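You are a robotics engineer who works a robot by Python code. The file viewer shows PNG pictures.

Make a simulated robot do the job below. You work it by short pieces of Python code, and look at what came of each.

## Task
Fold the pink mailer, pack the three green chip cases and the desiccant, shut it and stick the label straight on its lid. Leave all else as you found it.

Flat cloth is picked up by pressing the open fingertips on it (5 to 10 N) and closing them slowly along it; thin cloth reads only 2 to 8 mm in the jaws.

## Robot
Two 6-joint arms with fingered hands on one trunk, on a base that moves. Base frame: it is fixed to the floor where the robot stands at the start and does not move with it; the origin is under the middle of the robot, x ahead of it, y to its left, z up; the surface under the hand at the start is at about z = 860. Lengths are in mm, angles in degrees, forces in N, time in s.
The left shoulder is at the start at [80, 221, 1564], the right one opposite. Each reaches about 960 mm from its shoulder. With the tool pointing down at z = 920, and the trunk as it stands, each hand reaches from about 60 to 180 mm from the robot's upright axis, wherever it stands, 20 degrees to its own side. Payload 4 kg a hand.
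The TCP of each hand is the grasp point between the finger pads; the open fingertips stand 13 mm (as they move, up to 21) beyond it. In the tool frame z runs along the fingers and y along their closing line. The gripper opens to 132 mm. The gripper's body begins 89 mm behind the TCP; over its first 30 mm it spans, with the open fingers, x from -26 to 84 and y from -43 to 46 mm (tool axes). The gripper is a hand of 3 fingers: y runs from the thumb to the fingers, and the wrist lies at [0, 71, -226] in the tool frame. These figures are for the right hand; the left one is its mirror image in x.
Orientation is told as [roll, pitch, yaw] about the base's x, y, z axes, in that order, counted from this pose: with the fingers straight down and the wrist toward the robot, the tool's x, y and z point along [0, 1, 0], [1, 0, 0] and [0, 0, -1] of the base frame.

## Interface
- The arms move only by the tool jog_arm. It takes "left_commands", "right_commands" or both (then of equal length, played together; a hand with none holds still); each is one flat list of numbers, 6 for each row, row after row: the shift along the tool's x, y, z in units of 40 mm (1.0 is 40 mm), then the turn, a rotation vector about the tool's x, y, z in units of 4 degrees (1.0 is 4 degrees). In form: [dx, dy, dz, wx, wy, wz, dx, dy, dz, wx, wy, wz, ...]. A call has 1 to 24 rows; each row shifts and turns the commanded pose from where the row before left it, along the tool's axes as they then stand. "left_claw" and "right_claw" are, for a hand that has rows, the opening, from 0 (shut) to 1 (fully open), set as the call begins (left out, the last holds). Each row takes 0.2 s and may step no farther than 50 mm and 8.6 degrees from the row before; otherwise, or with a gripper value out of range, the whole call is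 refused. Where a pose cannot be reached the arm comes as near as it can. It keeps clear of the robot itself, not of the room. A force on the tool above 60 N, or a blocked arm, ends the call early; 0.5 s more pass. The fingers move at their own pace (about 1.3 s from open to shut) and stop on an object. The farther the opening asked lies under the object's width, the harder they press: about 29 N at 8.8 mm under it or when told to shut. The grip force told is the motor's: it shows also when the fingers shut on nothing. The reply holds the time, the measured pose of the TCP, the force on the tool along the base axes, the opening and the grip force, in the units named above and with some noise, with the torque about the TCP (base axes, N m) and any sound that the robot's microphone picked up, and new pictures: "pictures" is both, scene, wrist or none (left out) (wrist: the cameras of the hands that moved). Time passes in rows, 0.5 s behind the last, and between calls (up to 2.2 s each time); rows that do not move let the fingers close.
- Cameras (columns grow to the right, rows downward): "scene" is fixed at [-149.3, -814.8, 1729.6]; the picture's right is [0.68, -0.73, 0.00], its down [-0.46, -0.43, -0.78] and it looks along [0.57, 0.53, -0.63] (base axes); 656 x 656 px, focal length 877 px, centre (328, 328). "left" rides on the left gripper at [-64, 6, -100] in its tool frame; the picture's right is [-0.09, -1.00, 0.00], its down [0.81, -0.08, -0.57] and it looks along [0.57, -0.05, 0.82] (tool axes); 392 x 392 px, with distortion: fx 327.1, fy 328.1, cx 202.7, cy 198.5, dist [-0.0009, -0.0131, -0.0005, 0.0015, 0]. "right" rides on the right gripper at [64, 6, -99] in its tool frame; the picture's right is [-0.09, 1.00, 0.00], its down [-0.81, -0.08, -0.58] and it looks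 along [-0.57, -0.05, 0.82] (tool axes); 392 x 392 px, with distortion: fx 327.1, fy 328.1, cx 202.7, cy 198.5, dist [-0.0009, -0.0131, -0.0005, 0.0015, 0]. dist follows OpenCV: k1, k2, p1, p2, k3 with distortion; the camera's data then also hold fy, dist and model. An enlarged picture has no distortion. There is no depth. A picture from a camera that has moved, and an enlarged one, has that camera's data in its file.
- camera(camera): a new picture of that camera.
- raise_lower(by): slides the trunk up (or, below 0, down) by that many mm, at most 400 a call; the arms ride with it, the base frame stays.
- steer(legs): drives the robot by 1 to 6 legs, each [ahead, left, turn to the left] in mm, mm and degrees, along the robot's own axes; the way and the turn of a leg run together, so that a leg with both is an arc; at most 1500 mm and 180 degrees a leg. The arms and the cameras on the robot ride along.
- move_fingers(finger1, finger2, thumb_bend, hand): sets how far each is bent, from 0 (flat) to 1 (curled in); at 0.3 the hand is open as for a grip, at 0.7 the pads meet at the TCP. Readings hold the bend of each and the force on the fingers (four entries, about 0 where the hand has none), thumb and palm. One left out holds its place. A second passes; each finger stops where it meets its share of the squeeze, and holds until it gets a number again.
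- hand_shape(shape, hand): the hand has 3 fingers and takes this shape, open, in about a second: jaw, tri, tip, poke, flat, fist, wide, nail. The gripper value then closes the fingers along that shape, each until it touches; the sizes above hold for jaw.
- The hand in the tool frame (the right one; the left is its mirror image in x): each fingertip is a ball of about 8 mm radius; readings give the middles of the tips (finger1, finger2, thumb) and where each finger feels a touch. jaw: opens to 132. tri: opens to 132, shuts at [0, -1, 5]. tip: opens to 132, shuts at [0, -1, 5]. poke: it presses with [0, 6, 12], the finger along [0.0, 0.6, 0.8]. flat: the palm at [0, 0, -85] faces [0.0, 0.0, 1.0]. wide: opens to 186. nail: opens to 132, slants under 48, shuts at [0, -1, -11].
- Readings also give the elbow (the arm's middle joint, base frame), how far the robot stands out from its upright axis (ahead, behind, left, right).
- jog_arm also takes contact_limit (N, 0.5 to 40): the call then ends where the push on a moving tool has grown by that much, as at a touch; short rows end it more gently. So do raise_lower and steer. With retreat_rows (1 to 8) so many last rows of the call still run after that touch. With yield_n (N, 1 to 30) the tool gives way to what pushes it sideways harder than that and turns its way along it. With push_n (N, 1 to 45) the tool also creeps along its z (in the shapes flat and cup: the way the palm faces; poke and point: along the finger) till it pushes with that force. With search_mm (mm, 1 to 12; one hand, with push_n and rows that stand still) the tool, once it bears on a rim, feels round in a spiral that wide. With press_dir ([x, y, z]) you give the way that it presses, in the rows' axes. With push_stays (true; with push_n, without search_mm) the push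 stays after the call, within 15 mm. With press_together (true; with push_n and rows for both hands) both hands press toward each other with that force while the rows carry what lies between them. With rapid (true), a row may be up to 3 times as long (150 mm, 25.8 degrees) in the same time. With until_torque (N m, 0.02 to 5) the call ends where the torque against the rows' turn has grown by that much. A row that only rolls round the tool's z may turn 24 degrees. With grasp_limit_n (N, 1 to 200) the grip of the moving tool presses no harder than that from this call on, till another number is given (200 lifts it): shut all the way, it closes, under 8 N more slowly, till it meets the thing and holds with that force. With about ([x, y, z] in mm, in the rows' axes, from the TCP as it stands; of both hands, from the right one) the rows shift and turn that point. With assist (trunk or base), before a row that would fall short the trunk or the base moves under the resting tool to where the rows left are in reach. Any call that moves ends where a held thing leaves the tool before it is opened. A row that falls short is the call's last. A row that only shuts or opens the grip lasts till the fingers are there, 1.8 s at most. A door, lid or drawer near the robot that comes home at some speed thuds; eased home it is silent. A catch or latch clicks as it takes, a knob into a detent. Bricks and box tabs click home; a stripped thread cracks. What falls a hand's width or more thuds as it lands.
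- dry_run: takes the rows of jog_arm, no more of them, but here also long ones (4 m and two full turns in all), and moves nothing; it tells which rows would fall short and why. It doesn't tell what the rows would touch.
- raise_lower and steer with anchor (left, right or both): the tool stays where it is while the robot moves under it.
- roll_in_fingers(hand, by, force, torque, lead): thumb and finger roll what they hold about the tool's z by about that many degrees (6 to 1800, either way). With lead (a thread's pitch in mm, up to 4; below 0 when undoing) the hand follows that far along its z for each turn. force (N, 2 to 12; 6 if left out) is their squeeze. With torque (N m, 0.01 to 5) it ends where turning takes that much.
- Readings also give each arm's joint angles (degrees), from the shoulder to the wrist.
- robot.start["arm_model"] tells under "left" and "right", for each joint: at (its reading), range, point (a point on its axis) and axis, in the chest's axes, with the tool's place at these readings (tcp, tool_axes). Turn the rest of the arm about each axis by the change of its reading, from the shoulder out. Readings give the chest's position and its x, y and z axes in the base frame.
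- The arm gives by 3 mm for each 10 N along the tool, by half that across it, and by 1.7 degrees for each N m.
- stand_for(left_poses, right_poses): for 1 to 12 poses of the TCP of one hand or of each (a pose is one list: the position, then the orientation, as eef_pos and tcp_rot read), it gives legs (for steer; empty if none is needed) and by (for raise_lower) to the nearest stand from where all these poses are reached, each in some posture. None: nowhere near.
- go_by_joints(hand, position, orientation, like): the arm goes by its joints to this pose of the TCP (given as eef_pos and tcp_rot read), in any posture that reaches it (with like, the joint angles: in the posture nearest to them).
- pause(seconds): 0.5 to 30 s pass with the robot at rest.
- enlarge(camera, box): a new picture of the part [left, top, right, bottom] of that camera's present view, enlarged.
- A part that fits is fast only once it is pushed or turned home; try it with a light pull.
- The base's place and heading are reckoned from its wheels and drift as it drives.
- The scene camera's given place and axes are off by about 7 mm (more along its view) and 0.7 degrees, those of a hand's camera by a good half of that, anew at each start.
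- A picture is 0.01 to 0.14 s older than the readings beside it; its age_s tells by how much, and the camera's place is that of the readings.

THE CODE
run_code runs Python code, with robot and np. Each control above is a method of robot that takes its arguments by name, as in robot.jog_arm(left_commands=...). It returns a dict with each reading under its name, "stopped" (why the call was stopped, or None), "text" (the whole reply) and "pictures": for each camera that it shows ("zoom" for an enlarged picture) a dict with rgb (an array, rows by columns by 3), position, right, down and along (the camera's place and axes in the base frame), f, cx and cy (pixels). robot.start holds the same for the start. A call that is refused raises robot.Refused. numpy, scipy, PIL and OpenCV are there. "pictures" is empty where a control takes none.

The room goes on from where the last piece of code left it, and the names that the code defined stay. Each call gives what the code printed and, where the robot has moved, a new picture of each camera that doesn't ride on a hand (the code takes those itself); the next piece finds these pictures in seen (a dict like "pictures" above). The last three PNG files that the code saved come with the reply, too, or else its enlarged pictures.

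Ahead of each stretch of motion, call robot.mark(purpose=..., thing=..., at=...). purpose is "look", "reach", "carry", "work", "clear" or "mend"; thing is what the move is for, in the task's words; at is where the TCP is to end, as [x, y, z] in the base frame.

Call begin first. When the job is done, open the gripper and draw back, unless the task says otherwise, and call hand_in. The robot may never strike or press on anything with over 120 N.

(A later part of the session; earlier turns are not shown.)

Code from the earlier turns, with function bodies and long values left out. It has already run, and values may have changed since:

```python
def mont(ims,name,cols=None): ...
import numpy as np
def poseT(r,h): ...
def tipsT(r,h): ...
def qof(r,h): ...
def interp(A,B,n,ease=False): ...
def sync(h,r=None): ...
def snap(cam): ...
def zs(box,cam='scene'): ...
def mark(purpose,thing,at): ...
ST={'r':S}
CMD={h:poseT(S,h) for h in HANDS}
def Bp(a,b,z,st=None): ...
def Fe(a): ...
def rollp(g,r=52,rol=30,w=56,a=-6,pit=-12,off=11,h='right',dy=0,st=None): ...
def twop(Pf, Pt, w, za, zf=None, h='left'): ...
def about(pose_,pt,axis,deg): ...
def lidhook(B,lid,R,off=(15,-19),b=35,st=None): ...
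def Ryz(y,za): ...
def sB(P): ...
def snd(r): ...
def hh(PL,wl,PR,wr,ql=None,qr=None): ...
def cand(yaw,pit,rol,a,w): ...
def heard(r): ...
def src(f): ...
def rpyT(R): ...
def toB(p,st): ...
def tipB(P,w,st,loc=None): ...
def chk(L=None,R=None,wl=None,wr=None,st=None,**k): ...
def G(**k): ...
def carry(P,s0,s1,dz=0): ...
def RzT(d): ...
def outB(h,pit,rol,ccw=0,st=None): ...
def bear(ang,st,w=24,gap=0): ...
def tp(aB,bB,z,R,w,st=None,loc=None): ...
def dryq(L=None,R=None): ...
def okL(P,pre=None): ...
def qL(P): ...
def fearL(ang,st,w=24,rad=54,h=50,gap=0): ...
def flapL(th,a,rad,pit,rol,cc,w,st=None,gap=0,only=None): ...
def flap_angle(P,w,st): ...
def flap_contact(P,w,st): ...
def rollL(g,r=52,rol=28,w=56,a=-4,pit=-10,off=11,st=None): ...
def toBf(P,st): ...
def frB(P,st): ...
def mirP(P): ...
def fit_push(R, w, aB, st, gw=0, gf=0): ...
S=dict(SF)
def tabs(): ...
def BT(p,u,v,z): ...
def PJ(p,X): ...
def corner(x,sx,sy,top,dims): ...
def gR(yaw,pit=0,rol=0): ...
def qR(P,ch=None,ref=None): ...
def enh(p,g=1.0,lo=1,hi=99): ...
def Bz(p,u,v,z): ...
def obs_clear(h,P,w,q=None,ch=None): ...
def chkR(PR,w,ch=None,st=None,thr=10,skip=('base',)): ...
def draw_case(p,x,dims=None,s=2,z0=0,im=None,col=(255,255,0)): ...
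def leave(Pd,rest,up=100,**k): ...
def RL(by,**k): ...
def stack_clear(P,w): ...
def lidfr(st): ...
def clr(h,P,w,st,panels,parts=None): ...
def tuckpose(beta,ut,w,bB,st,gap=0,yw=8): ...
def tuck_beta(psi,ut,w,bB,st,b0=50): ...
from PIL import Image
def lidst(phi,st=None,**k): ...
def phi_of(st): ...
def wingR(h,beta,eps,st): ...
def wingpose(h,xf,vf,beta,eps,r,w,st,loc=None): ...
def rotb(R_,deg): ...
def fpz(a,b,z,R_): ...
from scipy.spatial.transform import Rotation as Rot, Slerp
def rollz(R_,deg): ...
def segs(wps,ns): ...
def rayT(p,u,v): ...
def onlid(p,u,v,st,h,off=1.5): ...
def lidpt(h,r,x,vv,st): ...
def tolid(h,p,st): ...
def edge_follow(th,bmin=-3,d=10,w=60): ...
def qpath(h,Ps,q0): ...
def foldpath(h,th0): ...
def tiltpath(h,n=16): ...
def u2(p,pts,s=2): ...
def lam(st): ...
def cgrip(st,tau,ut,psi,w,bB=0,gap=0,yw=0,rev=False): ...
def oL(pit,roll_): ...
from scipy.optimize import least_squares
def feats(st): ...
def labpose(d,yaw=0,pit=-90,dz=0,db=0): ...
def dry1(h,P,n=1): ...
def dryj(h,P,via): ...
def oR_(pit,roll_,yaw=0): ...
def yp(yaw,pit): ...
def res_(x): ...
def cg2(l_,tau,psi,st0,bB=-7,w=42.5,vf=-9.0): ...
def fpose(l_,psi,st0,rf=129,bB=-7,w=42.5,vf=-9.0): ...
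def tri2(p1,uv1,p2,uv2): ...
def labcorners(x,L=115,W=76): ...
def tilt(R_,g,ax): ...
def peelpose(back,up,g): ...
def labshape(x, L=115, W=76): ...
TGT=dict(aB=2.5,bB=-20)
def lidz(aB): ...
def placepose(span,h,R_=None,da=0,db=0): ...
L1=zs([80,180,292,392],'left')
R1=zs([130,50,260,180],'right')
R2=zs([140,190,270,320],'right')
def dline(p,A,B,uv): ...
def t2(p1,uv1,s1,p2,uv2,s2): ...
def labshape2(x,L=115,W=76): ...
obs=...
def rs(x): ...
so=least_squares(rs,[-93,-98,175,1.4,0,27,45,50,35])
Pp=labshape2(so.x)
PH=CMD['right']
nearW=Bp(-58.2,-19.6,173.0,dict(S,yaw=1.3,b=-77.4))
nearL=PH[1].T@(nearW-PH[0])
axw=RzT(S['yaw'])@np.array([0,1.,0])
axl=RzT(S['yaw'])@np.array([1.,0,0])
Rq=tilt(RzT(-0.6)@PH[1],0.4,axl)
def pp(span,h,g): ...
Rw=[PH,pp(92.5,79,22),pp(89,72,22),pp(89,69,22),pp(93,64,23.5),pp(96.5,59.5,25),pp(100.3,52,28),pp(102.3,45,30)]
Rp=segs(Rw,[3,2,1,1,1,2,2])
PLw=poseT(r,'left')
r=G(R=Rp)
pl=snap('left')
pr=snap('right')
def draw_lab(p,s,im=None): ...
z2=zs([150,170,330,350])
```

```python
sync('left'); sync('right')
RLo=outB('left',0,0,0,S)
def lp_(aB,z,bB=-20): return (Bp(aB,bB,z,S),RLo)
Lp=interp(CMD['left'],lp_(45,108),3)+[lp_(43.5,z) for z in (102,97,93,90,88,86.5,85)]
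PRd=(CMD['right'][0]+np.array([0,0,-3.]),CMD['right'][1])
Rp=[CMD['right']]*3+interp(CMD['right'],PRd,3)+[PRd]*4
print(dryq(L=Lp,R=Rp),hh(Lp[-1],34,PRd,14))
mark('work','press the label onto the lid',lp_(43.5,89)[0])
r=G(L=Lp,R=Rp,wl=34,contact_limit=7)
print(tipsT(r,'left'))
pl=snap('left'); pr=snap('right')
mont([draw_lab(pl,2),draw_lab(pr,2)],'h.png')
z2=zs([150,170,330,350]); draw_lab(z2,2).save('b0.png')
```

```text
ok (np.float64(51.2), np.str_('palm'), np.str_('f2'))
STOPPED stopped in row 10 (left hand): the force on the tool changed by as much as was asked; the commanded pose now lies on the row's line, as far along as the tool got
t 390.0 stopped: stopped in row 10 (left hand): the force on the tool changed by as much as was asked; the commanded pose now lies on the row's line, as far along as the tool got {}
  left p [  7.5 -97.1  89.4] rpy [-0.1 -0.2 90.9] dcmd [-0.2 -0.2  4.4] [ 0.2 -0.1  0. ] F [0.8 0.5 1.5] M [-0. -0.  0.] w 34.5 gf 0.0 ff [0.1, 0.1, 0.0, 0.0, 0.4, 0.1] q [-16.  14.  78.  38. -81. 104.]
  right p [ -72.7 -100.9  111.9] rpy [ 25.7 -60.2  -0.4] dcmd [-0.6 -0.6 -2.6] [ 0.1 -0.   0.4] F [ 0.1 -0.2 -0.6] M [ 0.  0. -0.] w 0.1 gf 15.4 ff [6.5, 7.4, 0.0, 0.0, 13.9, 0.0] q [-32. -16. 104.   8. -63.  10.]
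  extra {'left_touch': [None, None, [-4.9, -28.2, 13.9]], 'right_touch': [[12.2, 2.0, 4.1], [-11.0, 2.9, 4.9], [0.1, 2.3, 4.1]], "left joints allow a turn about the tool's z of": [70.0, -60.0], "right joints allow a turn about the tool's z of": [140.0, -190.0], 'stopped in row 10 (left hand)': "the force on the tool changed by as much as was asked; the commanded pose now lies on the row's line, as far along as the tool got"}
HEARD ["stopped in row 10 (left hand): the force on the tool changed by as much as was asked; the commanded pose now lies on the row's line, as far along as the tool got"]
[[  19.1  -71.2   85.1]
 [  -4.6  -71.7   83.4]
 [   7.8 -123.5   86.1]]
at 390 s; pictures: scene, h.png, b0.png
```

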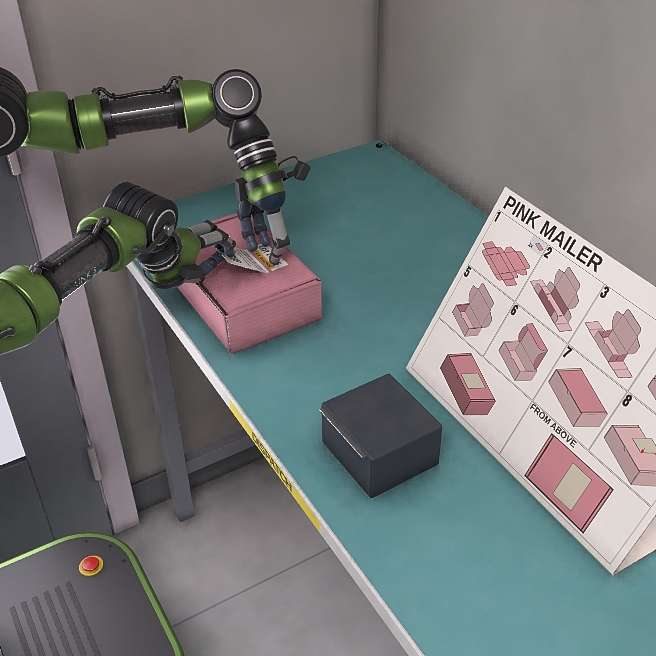

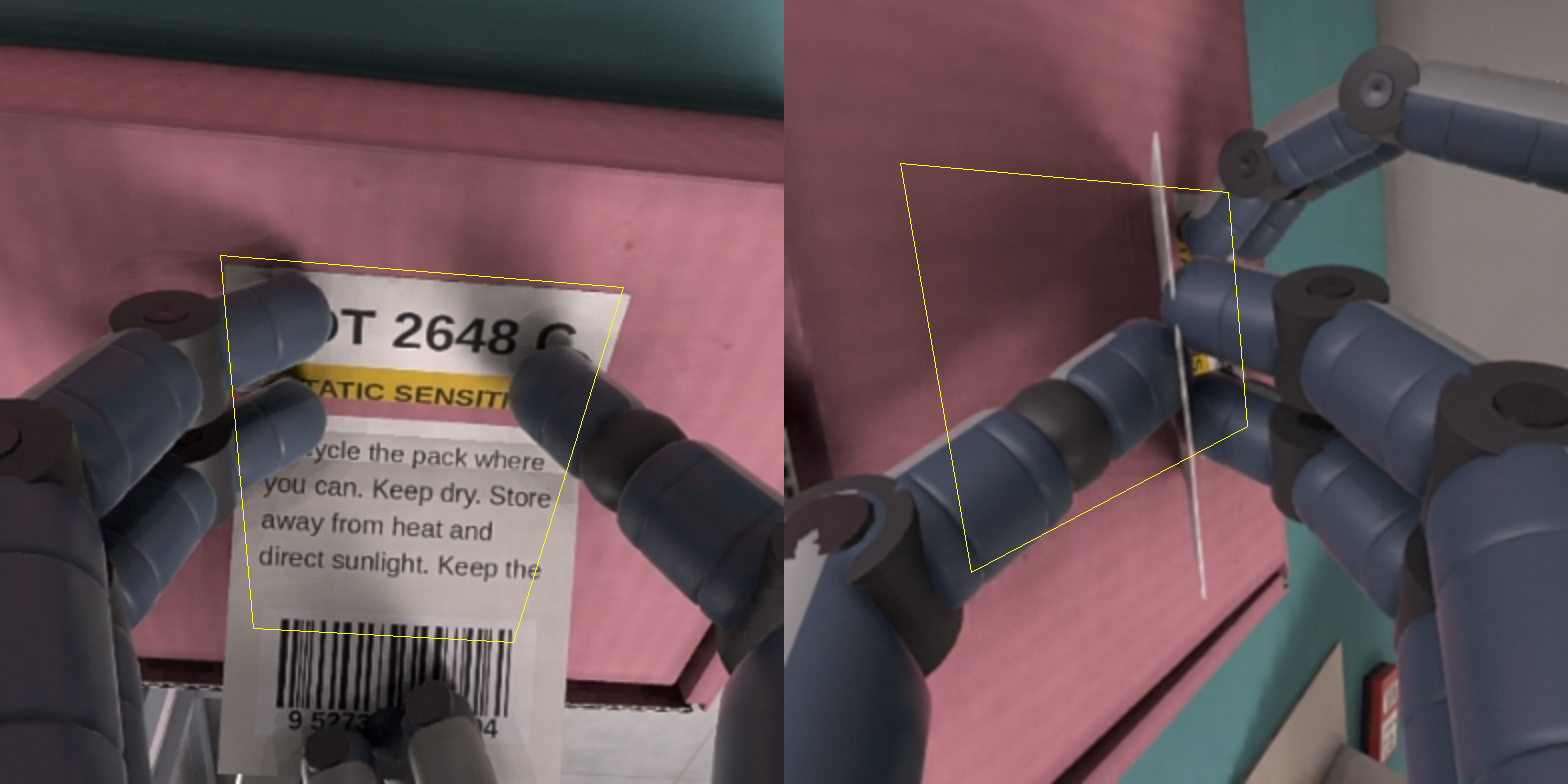

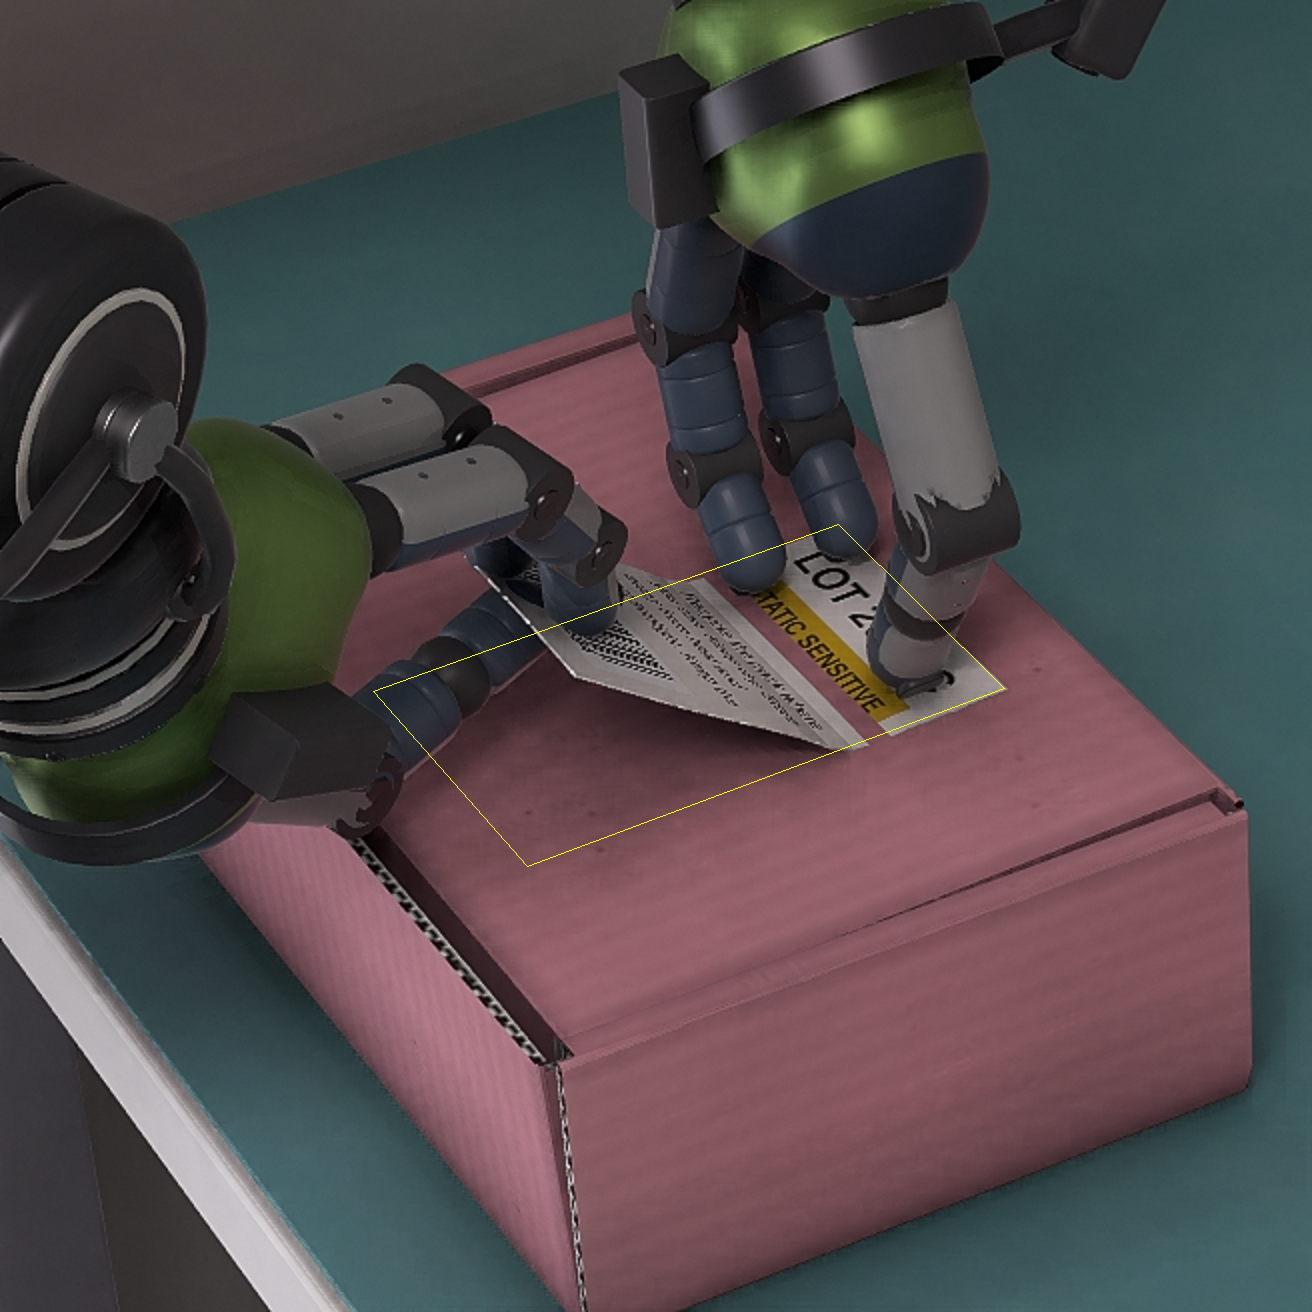

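```python
sync('left'); sync('right')
PLp=(CMD['left'][0]+np.array([0,0,-3.5]),CMD['left'][1])
P0=CMD['right']; zt=P0[1][:,2]
Rw=[P0,(P0[0]+np.array([0,0,1.5]),P0[1]),(P0[0]-zt*22+np.array([0,0,-1.]),P0[1]),(P0[0]-zt*55,P0[1]),(np.array([-165,-200,165.]),yp(18,-55))]
Rp=segs(Rw,[2,4,2,5]); Lp=[PLp]*len(Rp)
for B in Rp[:8]: print(B[0],clr('right',B,14,S,['lid','F']))
print(dryq(L=Lp,R=Rp),qpath('right',Rp,qof(r,'right'))[-1])
mark('clear','label',Rp[-1][0])
r=G(L=Lp,R=Rp,wr=14)
print(tipsT(r,'left'))
pl=snap('left'); pr=snap('right')
mont([draw_lab(pl,2),draw_lab(pr,2)],'h.png')
z2=zs([150,170,330,350]); draw_lab(z2,2).save('b0.png')
```

```text
[ -72.7 -100.9  112.6] ('th', 6.6)
[ -72.7 -100.9  113.4] ('th', 7.4)
[ -77.  -103.2  115.2] ('th', 9.3)
[ -81.3 -105.6  117.1] ('th', 11.0)
[ -85.6 -108.   118.9] ('th', 12.8)
[ -90.  -110.3  120.8] ('th', 14.9)
[-102.9 -117.4  128.6] ('th', 25.1)
[-115.9 -124.5  136.5] ('th', 36.0)
ok [-33.  -31.8 126.8  -3.7 -80.6  14.9]
t 393.2 stopped: None {}
  left p [  8.3 -97.5  88.3] rpy [-0.3 -0.1 90.8] dcmd [ 0.9 -0.5  2.4] [-0.1 -0.2 -0.1] F [-0.8  0.4  8.1] M [ 0.  -0.1 -0. ] w 34.8 gf 0.1 ff [3.6, 0.1, 0.0, 0.0, 4.3, 0.0] q [-16.  14.  78.  39. -80. 104.]
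  right p [-167.2 -200.7  166.1] rpy [  0.1 -55.2  17.5] dcmd [-2.2 -0.7  1.1] [ 0.1 -0.2 -0.4] F [0.6 0.8 0.6] M [0.  0.  0.1] w 13.6 gf 0.0 ff [0.0, 0.0, 0.1, 0.0, 0.8, 0.0] q [-34. -33. 128.  -4. -80.  17.]
  extra {'left_touch': [[-15.9, 24.0, 13.7], None, [-5.2, -27.6, 14.2]], 'right_touch': [None, None, [1.4, -7.6, 3.7]], "left joints allow a turn about the tool's z of": [70.0, -60.0], "right joints allow a turn about the tool's z of": [140.0, -190.0]}
[[  20.   -71.7   84. ]
 [  -3.5  -72.7   83.5]
 [   8.6 -123.9   85.1]]
at 393 s; pictures: scene, h.png, b0.png
```

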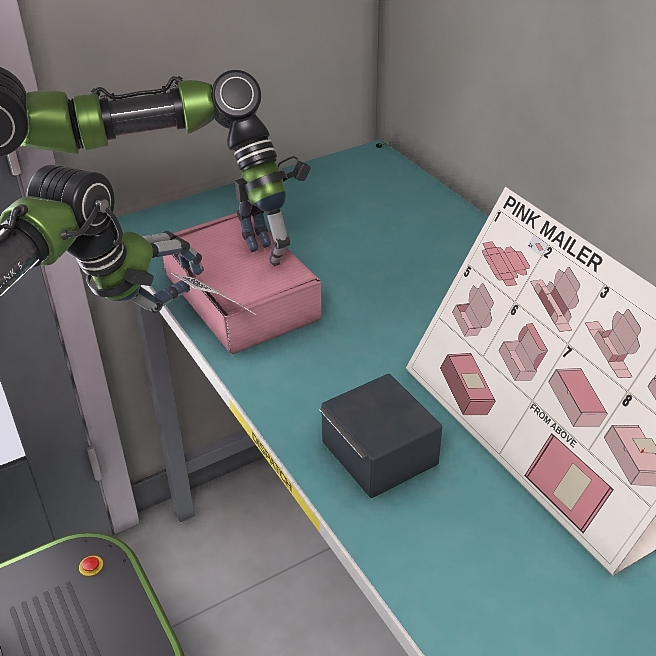

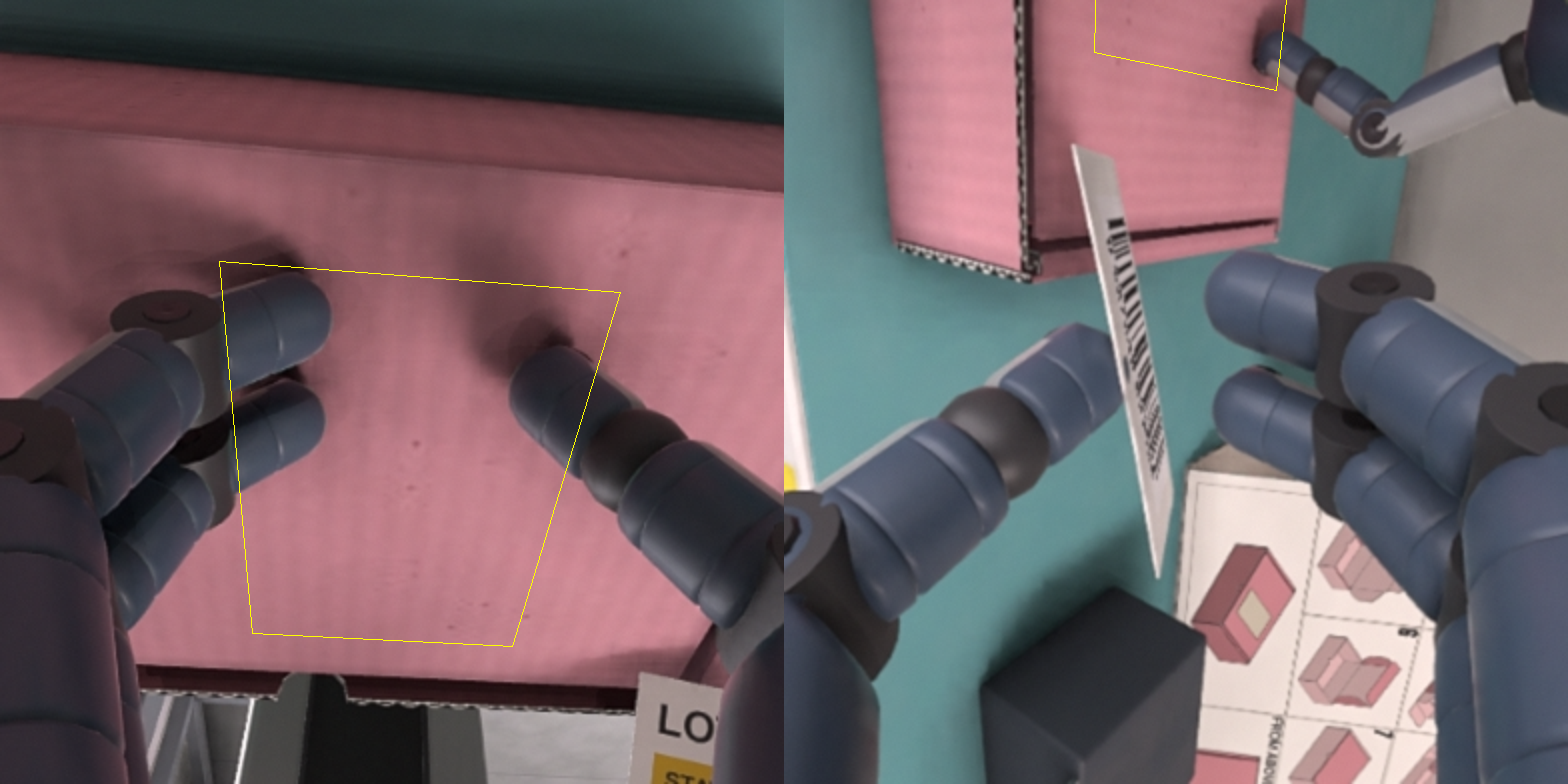

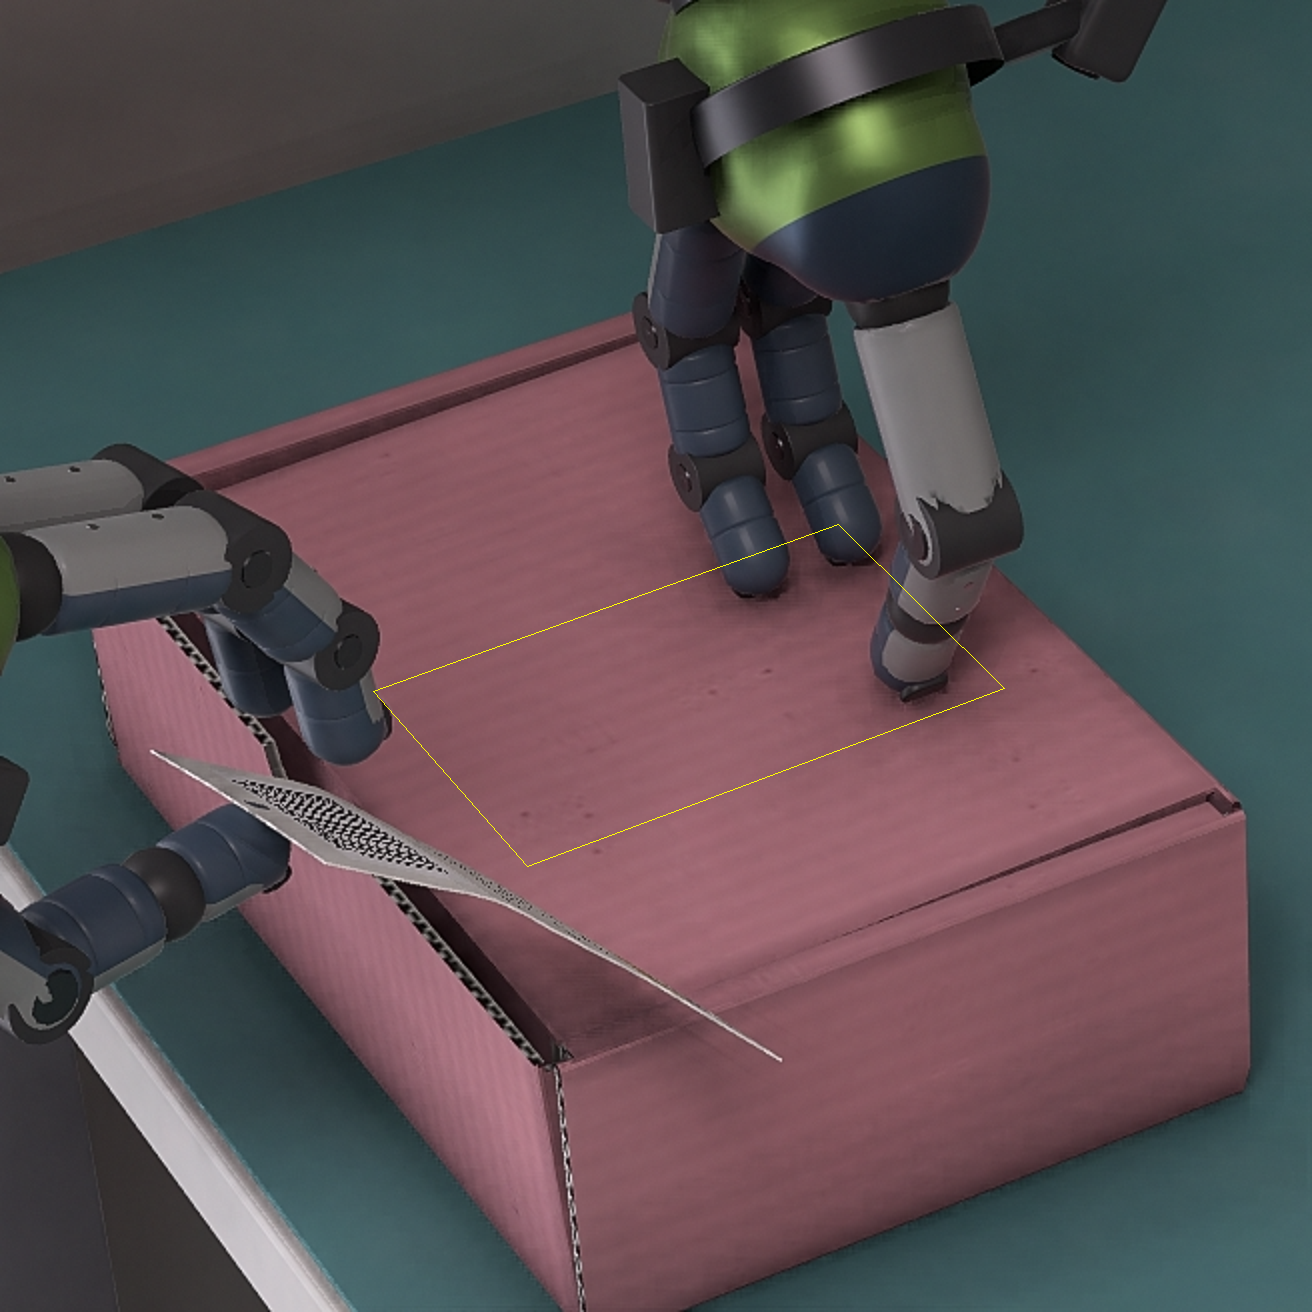

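```python
pr=snap('right'); pl=snap('left'); z2=zs([150,200,290,340])
Image.fromarray(z2['rgb']).resize((1312,1312),Image.BICUBIC).save('b0.png')
Rz_=zs([100,50,350,300],'right'); Image.fromarray(Rz_['rgb']).resize((1176,1176),Image.BICUBIC).save('r1.png')
Lz=zs([292,292,392,392],'left'); Image.fromarray(Lz['rgb']).resize((784,784),Image.BICUBIC).save('l1.png')
```

```text
at 393 s; pictures: b0.png, r1.png, l1.png
```

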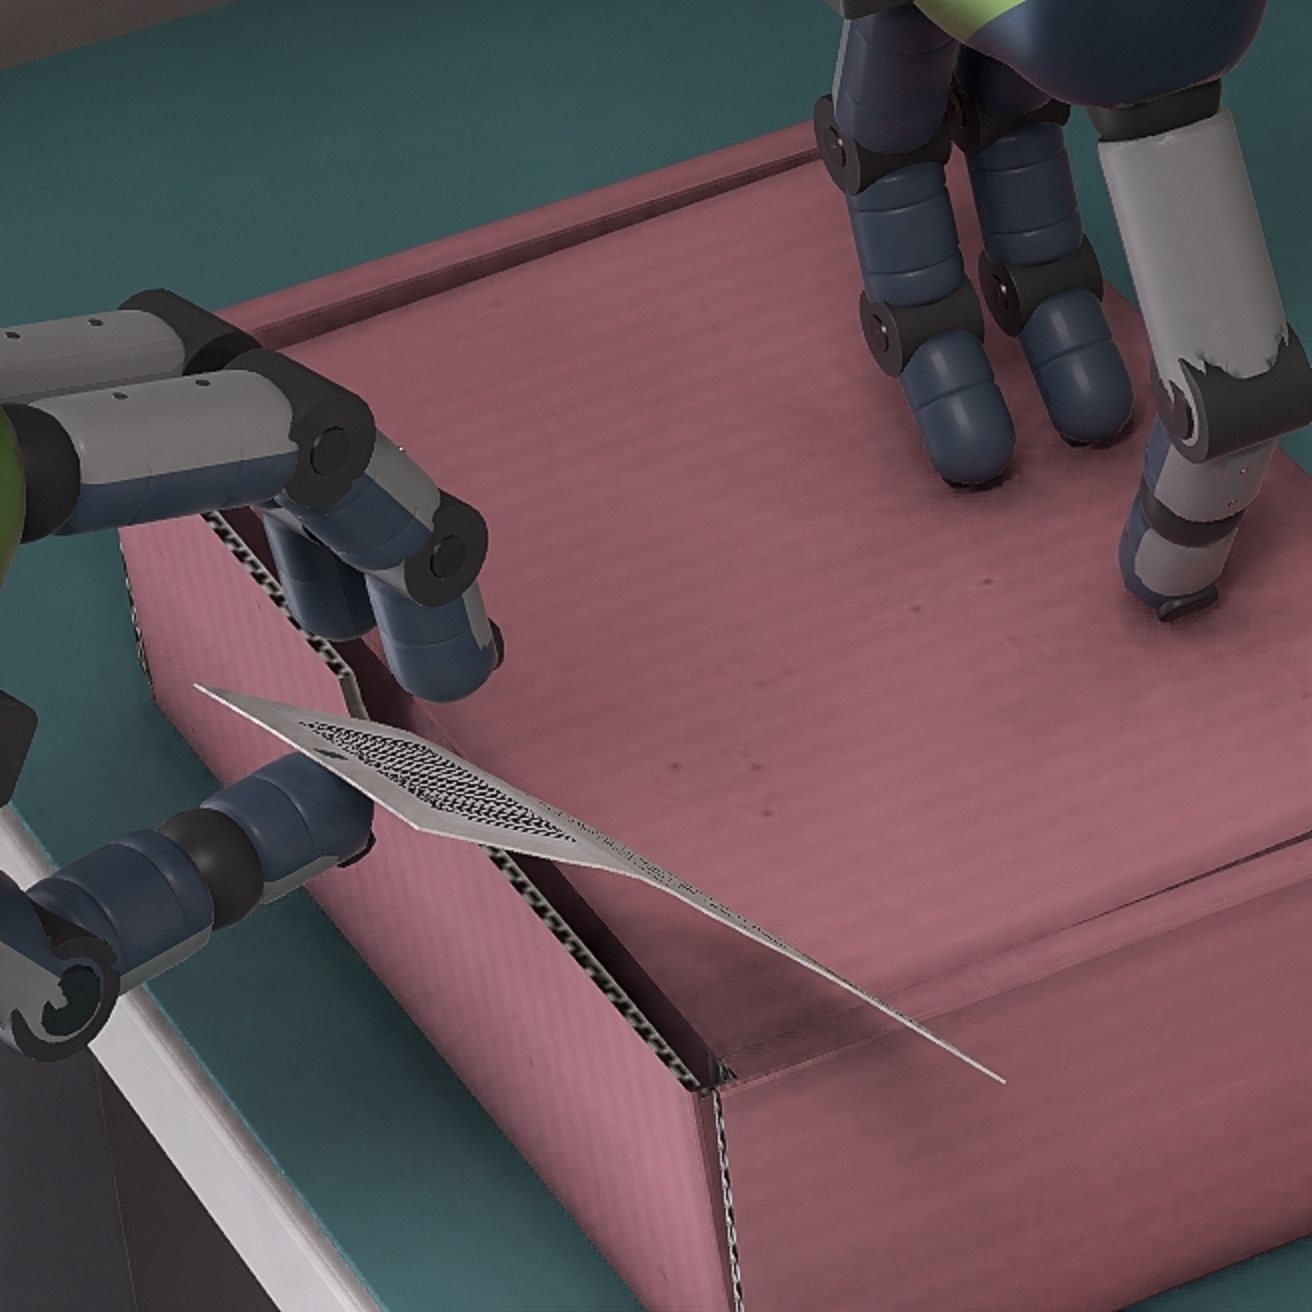

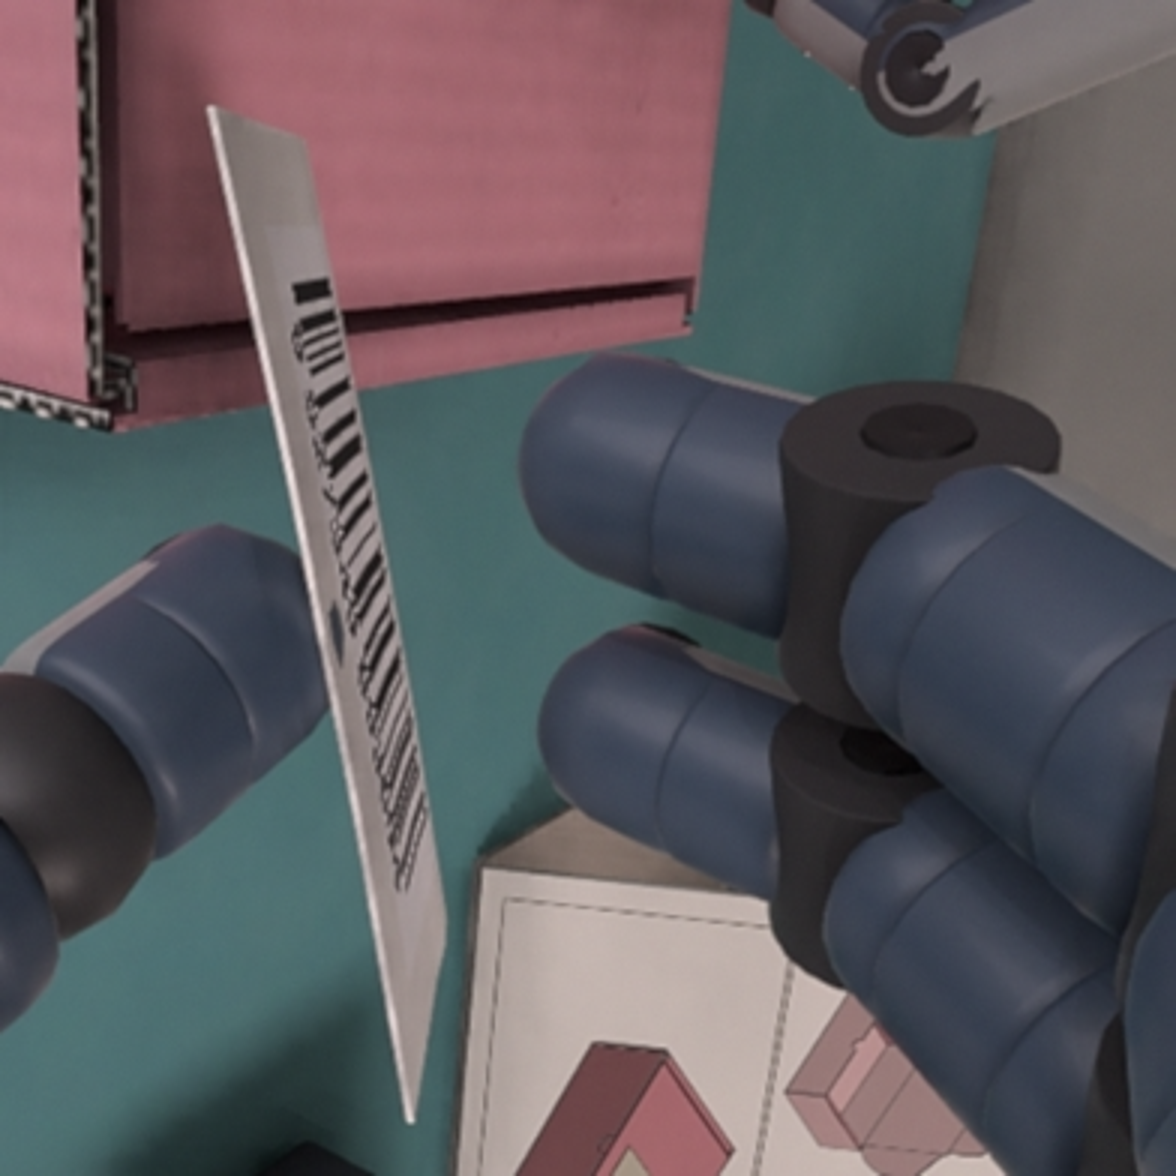

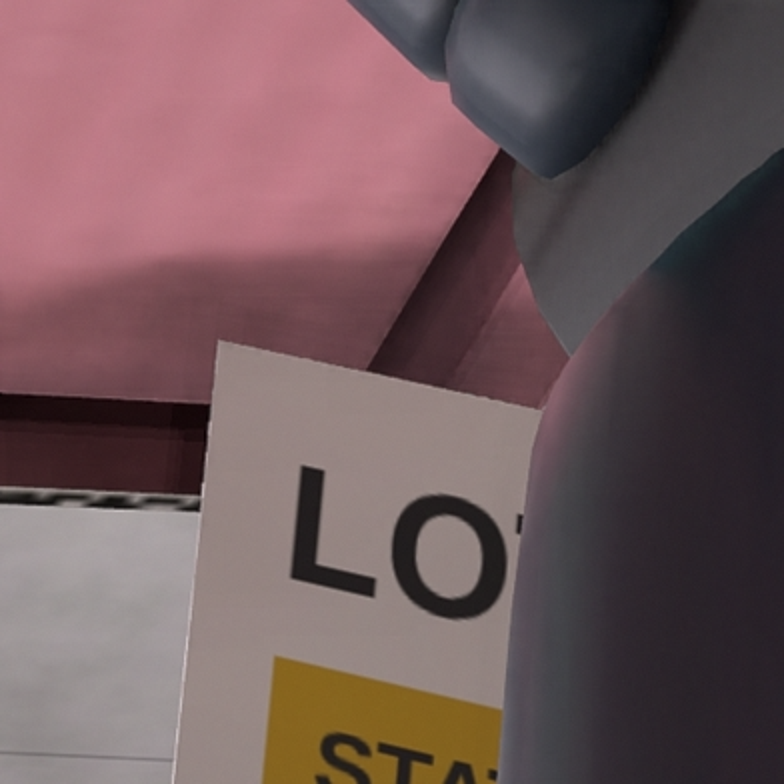

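```python
r=ST['r']; PRn=poseT(r,'right')
obs=[(z2,2,(0,0),(194,685),.3),(z2,2,(0,1),(418,829),.3),(z2,2,(3,1),(1005,1082),.3),(z2,2,(1,1),(620,870),.1),
     (Rz_,3,(0,0),(211,107),.5),(Rz_,3,(0,1),(410,1122),.5),(Rz_,3,(1,0),(300,137),.15),(Rz_,3,(1,1),(446,945),.15),(Lz,2,(3,0),(219,340),.3)]
def rs(x):
    Pp=labshape(x); o=[]
    for p,s,(i,j),uv,wt in obs: o+=list((np.array(PJ(p,Pp[i,j]))-np.array(uv)/s)*wt)
    o.append(0.3*(x[7]-x[6]-4)); return np.array(o)
so=least_squares(rs,[-172,-200,163,-5,0,27,45,50]); print(so.x,so.fun); Pp=labshape(so.x); print(Pp.reshape(-1,3))
print('tool',[PRn[1].T@(q-PRn[0]) for q in Pp[0]], PRn[1].T@(so.x[:3]-PRn[0]))
print('before',[PH[1].T@(Bp(a,b,z,S)-PH[0]) for a,b,z in ((-58.6,18.4,172.6),(-57.8,-57.6,173.3))])
```

```text
[-174.6 -199.1  160.    -3.7  -15.8   29.7   43.2   48.4] [-2.   0.7 -2.9  0.2 -0.  -1.   0.4  0.   1.   0.9  0.1  0.6  1.2  0.2  0.6 -1.4 -0.3 -2.   0.4]
[[-177.3 -162.2  151. ]
 [-171.9 -235.9  168.9]
 [-144.1 -164.4  132. ]
 [-138.6 -238.1  149.9]
 [-116.2 -168.6  106.1]
 [-110.7 -242.3  124. ]
 [ -90.8 -173.6   77.8]
 [ -85.3 -247.3   95.7]]
tool [array([ 39.7, -11.3,  10.3]), array([-32.1,  -6.3, -14. ])] [ 3.8 -8.8 -1.9]
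before [array([39. , -0.3, 10.3]), array([-30.2,   1. , -21.1])]
at 393 s; pictures: none, as the robot has not moved
```

```python
sync('right'); P0=CMD['right']; PL0=CMD['left']
nearL=np.array([3.8,-7.8,-1.9]); Rq=Rq@Rot.from_rotvec([0,np.radians(-5.7),0]).as_matrix()
HP=placepose(90,96,Rq,da=-22)
Rw=[P0,(P0[0]+np.array([0,0,4.]),P0[1]),(P0[0]+np.array([12,14,22.]),interp(P0,HP,4)[0][1]),HP]
Rp=segs(Rw,[3,2,6])
WL=(Bp(62,-30,135,S),RLo)
Lp=segs([PL0,(PL0[0]+np.array([0,0,15.]),RLo),WL],[2,4]); Lp+=[WL]*(len(Rp)-len(Lp))
print(dryq(L=Lp,R=Rp),min(hh(A,34,B,1)[0] for A,B in zip(Lp,Rp)))
mark('mend','label',HP[0])
r=G(L=Lp,R=Rp,wr=0,grasp_limit_n=5)
print(r['right_fingertips'],r.get('right_touch'))
pl=snap('left'); pr=snap('right')
mont([draw_lab(pl,2),draw_lab(pr,2)],'h.png')
z2=zs([150,170,330,350]); draw_lab(z2,2).save('b0.png')
L1=zs([80,180,292,392],'left'); Image.fromarray(L1['rgb']).resize((1176,1176),Image.BICUBIC).save('l1.png')
```

```text
ok 76.7
t 396.1 stopped: None {}
  left p [  24.8 -107.7  134.7] rpy [ 0.1 -0.4 90.9] dcmd [-1.5 -1.1 -0.3] [0.4 0.1 0. ] F [ 0.3  0.9 -0.1] M [ 0. -0.  0.] w 33.6 gf 0.0 ff [0.0, 0.0, 0.1, 0.0, 0.0, 0.1] q [-16.  17.  81.  38. -85. 108.]
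  right p [-77.2 -97.4 176.2] rpy [ 20.6 -67.7  -1.1] dcmd [ 4.8  4.  -0.8] [-0.1  0.1  0.2] F [ 0.4  0.1 -0.2] M [ 0. -0. -0.] w 2.4 gf 4.4 ff [1.3, 1.4, 0.0, 0.0, 1.7, 0.1] q [-40. -19. 114.  -4. -65.  24.]
  extra {'right_touch': [[12.3, -3.3, 4.0], [-11.0, -1.8, 4.0], [-0.5, -3.1, 3.8]], "left joints allow a turn about the tool's z of": [50.0, -50.0], "right joints allow a turn about the tool's z of": [130.0, -200.0]}
[[12.1, 4.2, 4.6], [-11.8, 4.2, 4.3], [0.7, -10.8, 3.2]] [[12.3, -3.3, 4.0], [-11.0, -1.8, 4.0], [-0.5, -3.1, 3.8]]
at 396 s; pictures: scene, h.png, b0.png, l1.png
```

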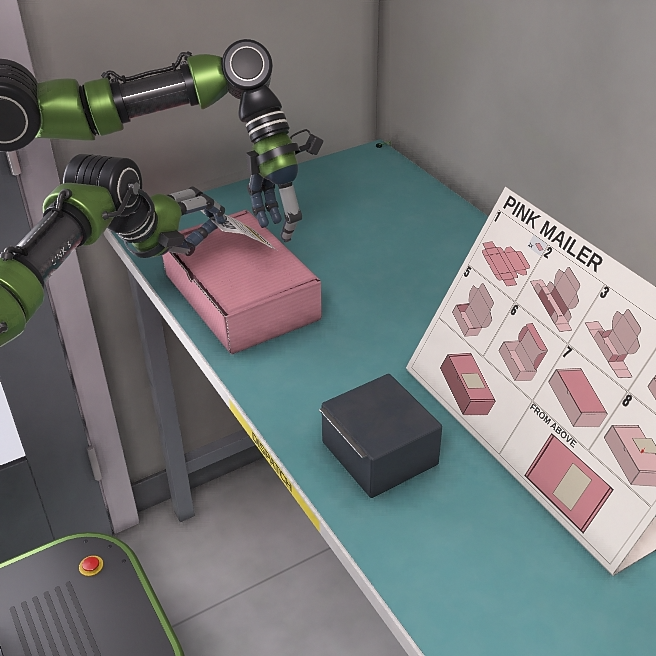

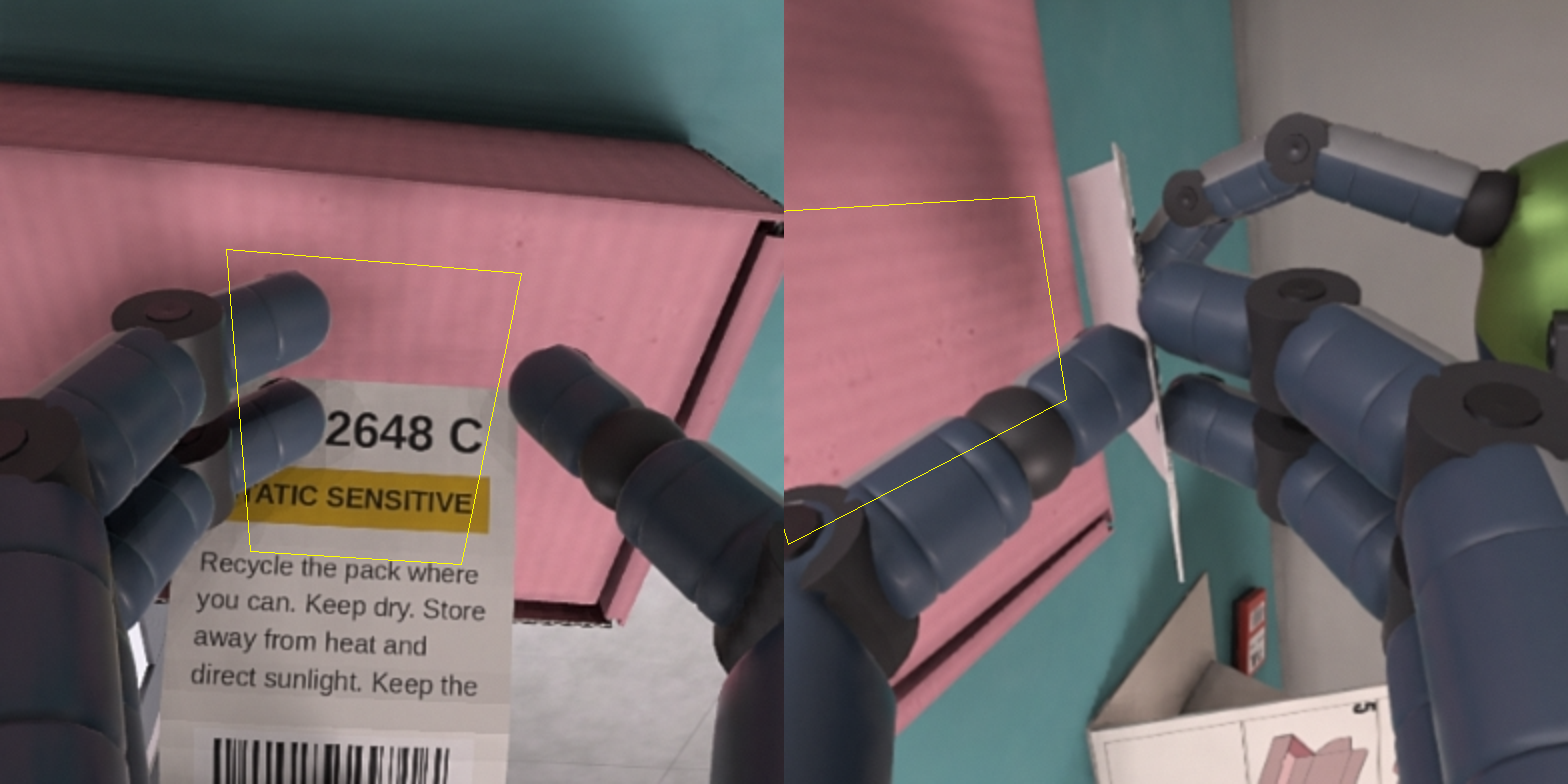

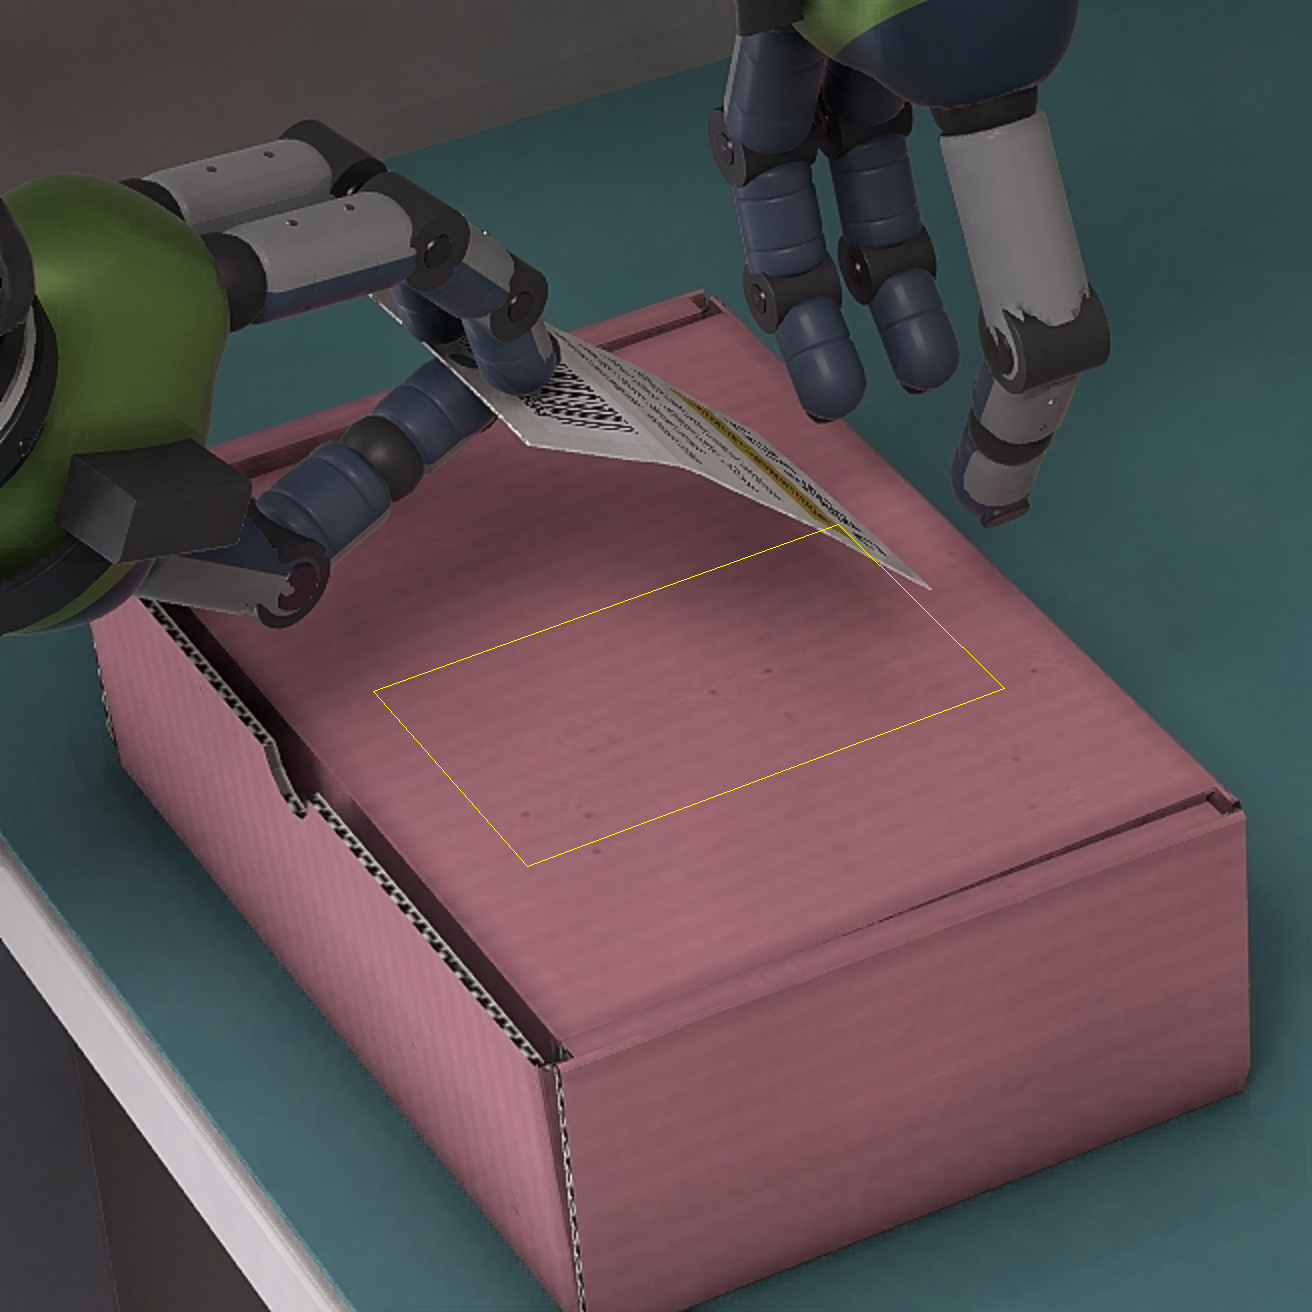

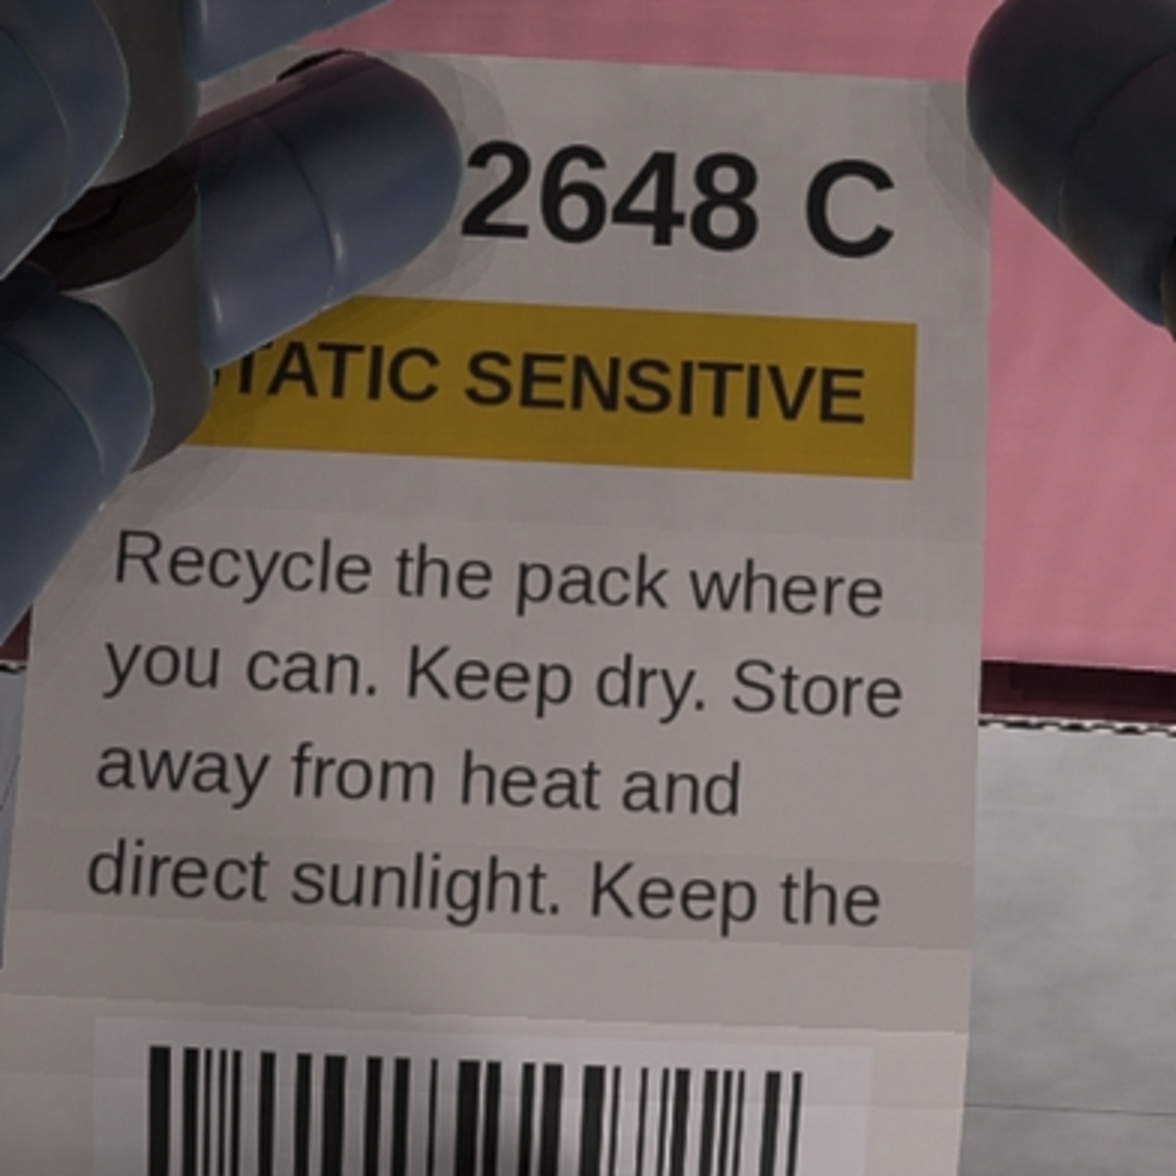

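```python
R1=zs([130,50,260,180],'right'); R2=zs([140,190,270,320],'right')
mont([Image.fromarray(R1['rgb']).resize((784,784),Image.BICUBIC),Image.fromarray(R2['rgb']).resize((784,784),Image.BICUBIC)],'r1.png')
Image.fromarray(pl['rgb']).resize((1176,1176),Image.BICUBIC).save('l0.png')
```

```text
at 396 s; pictures: r1.png, l0.png
```

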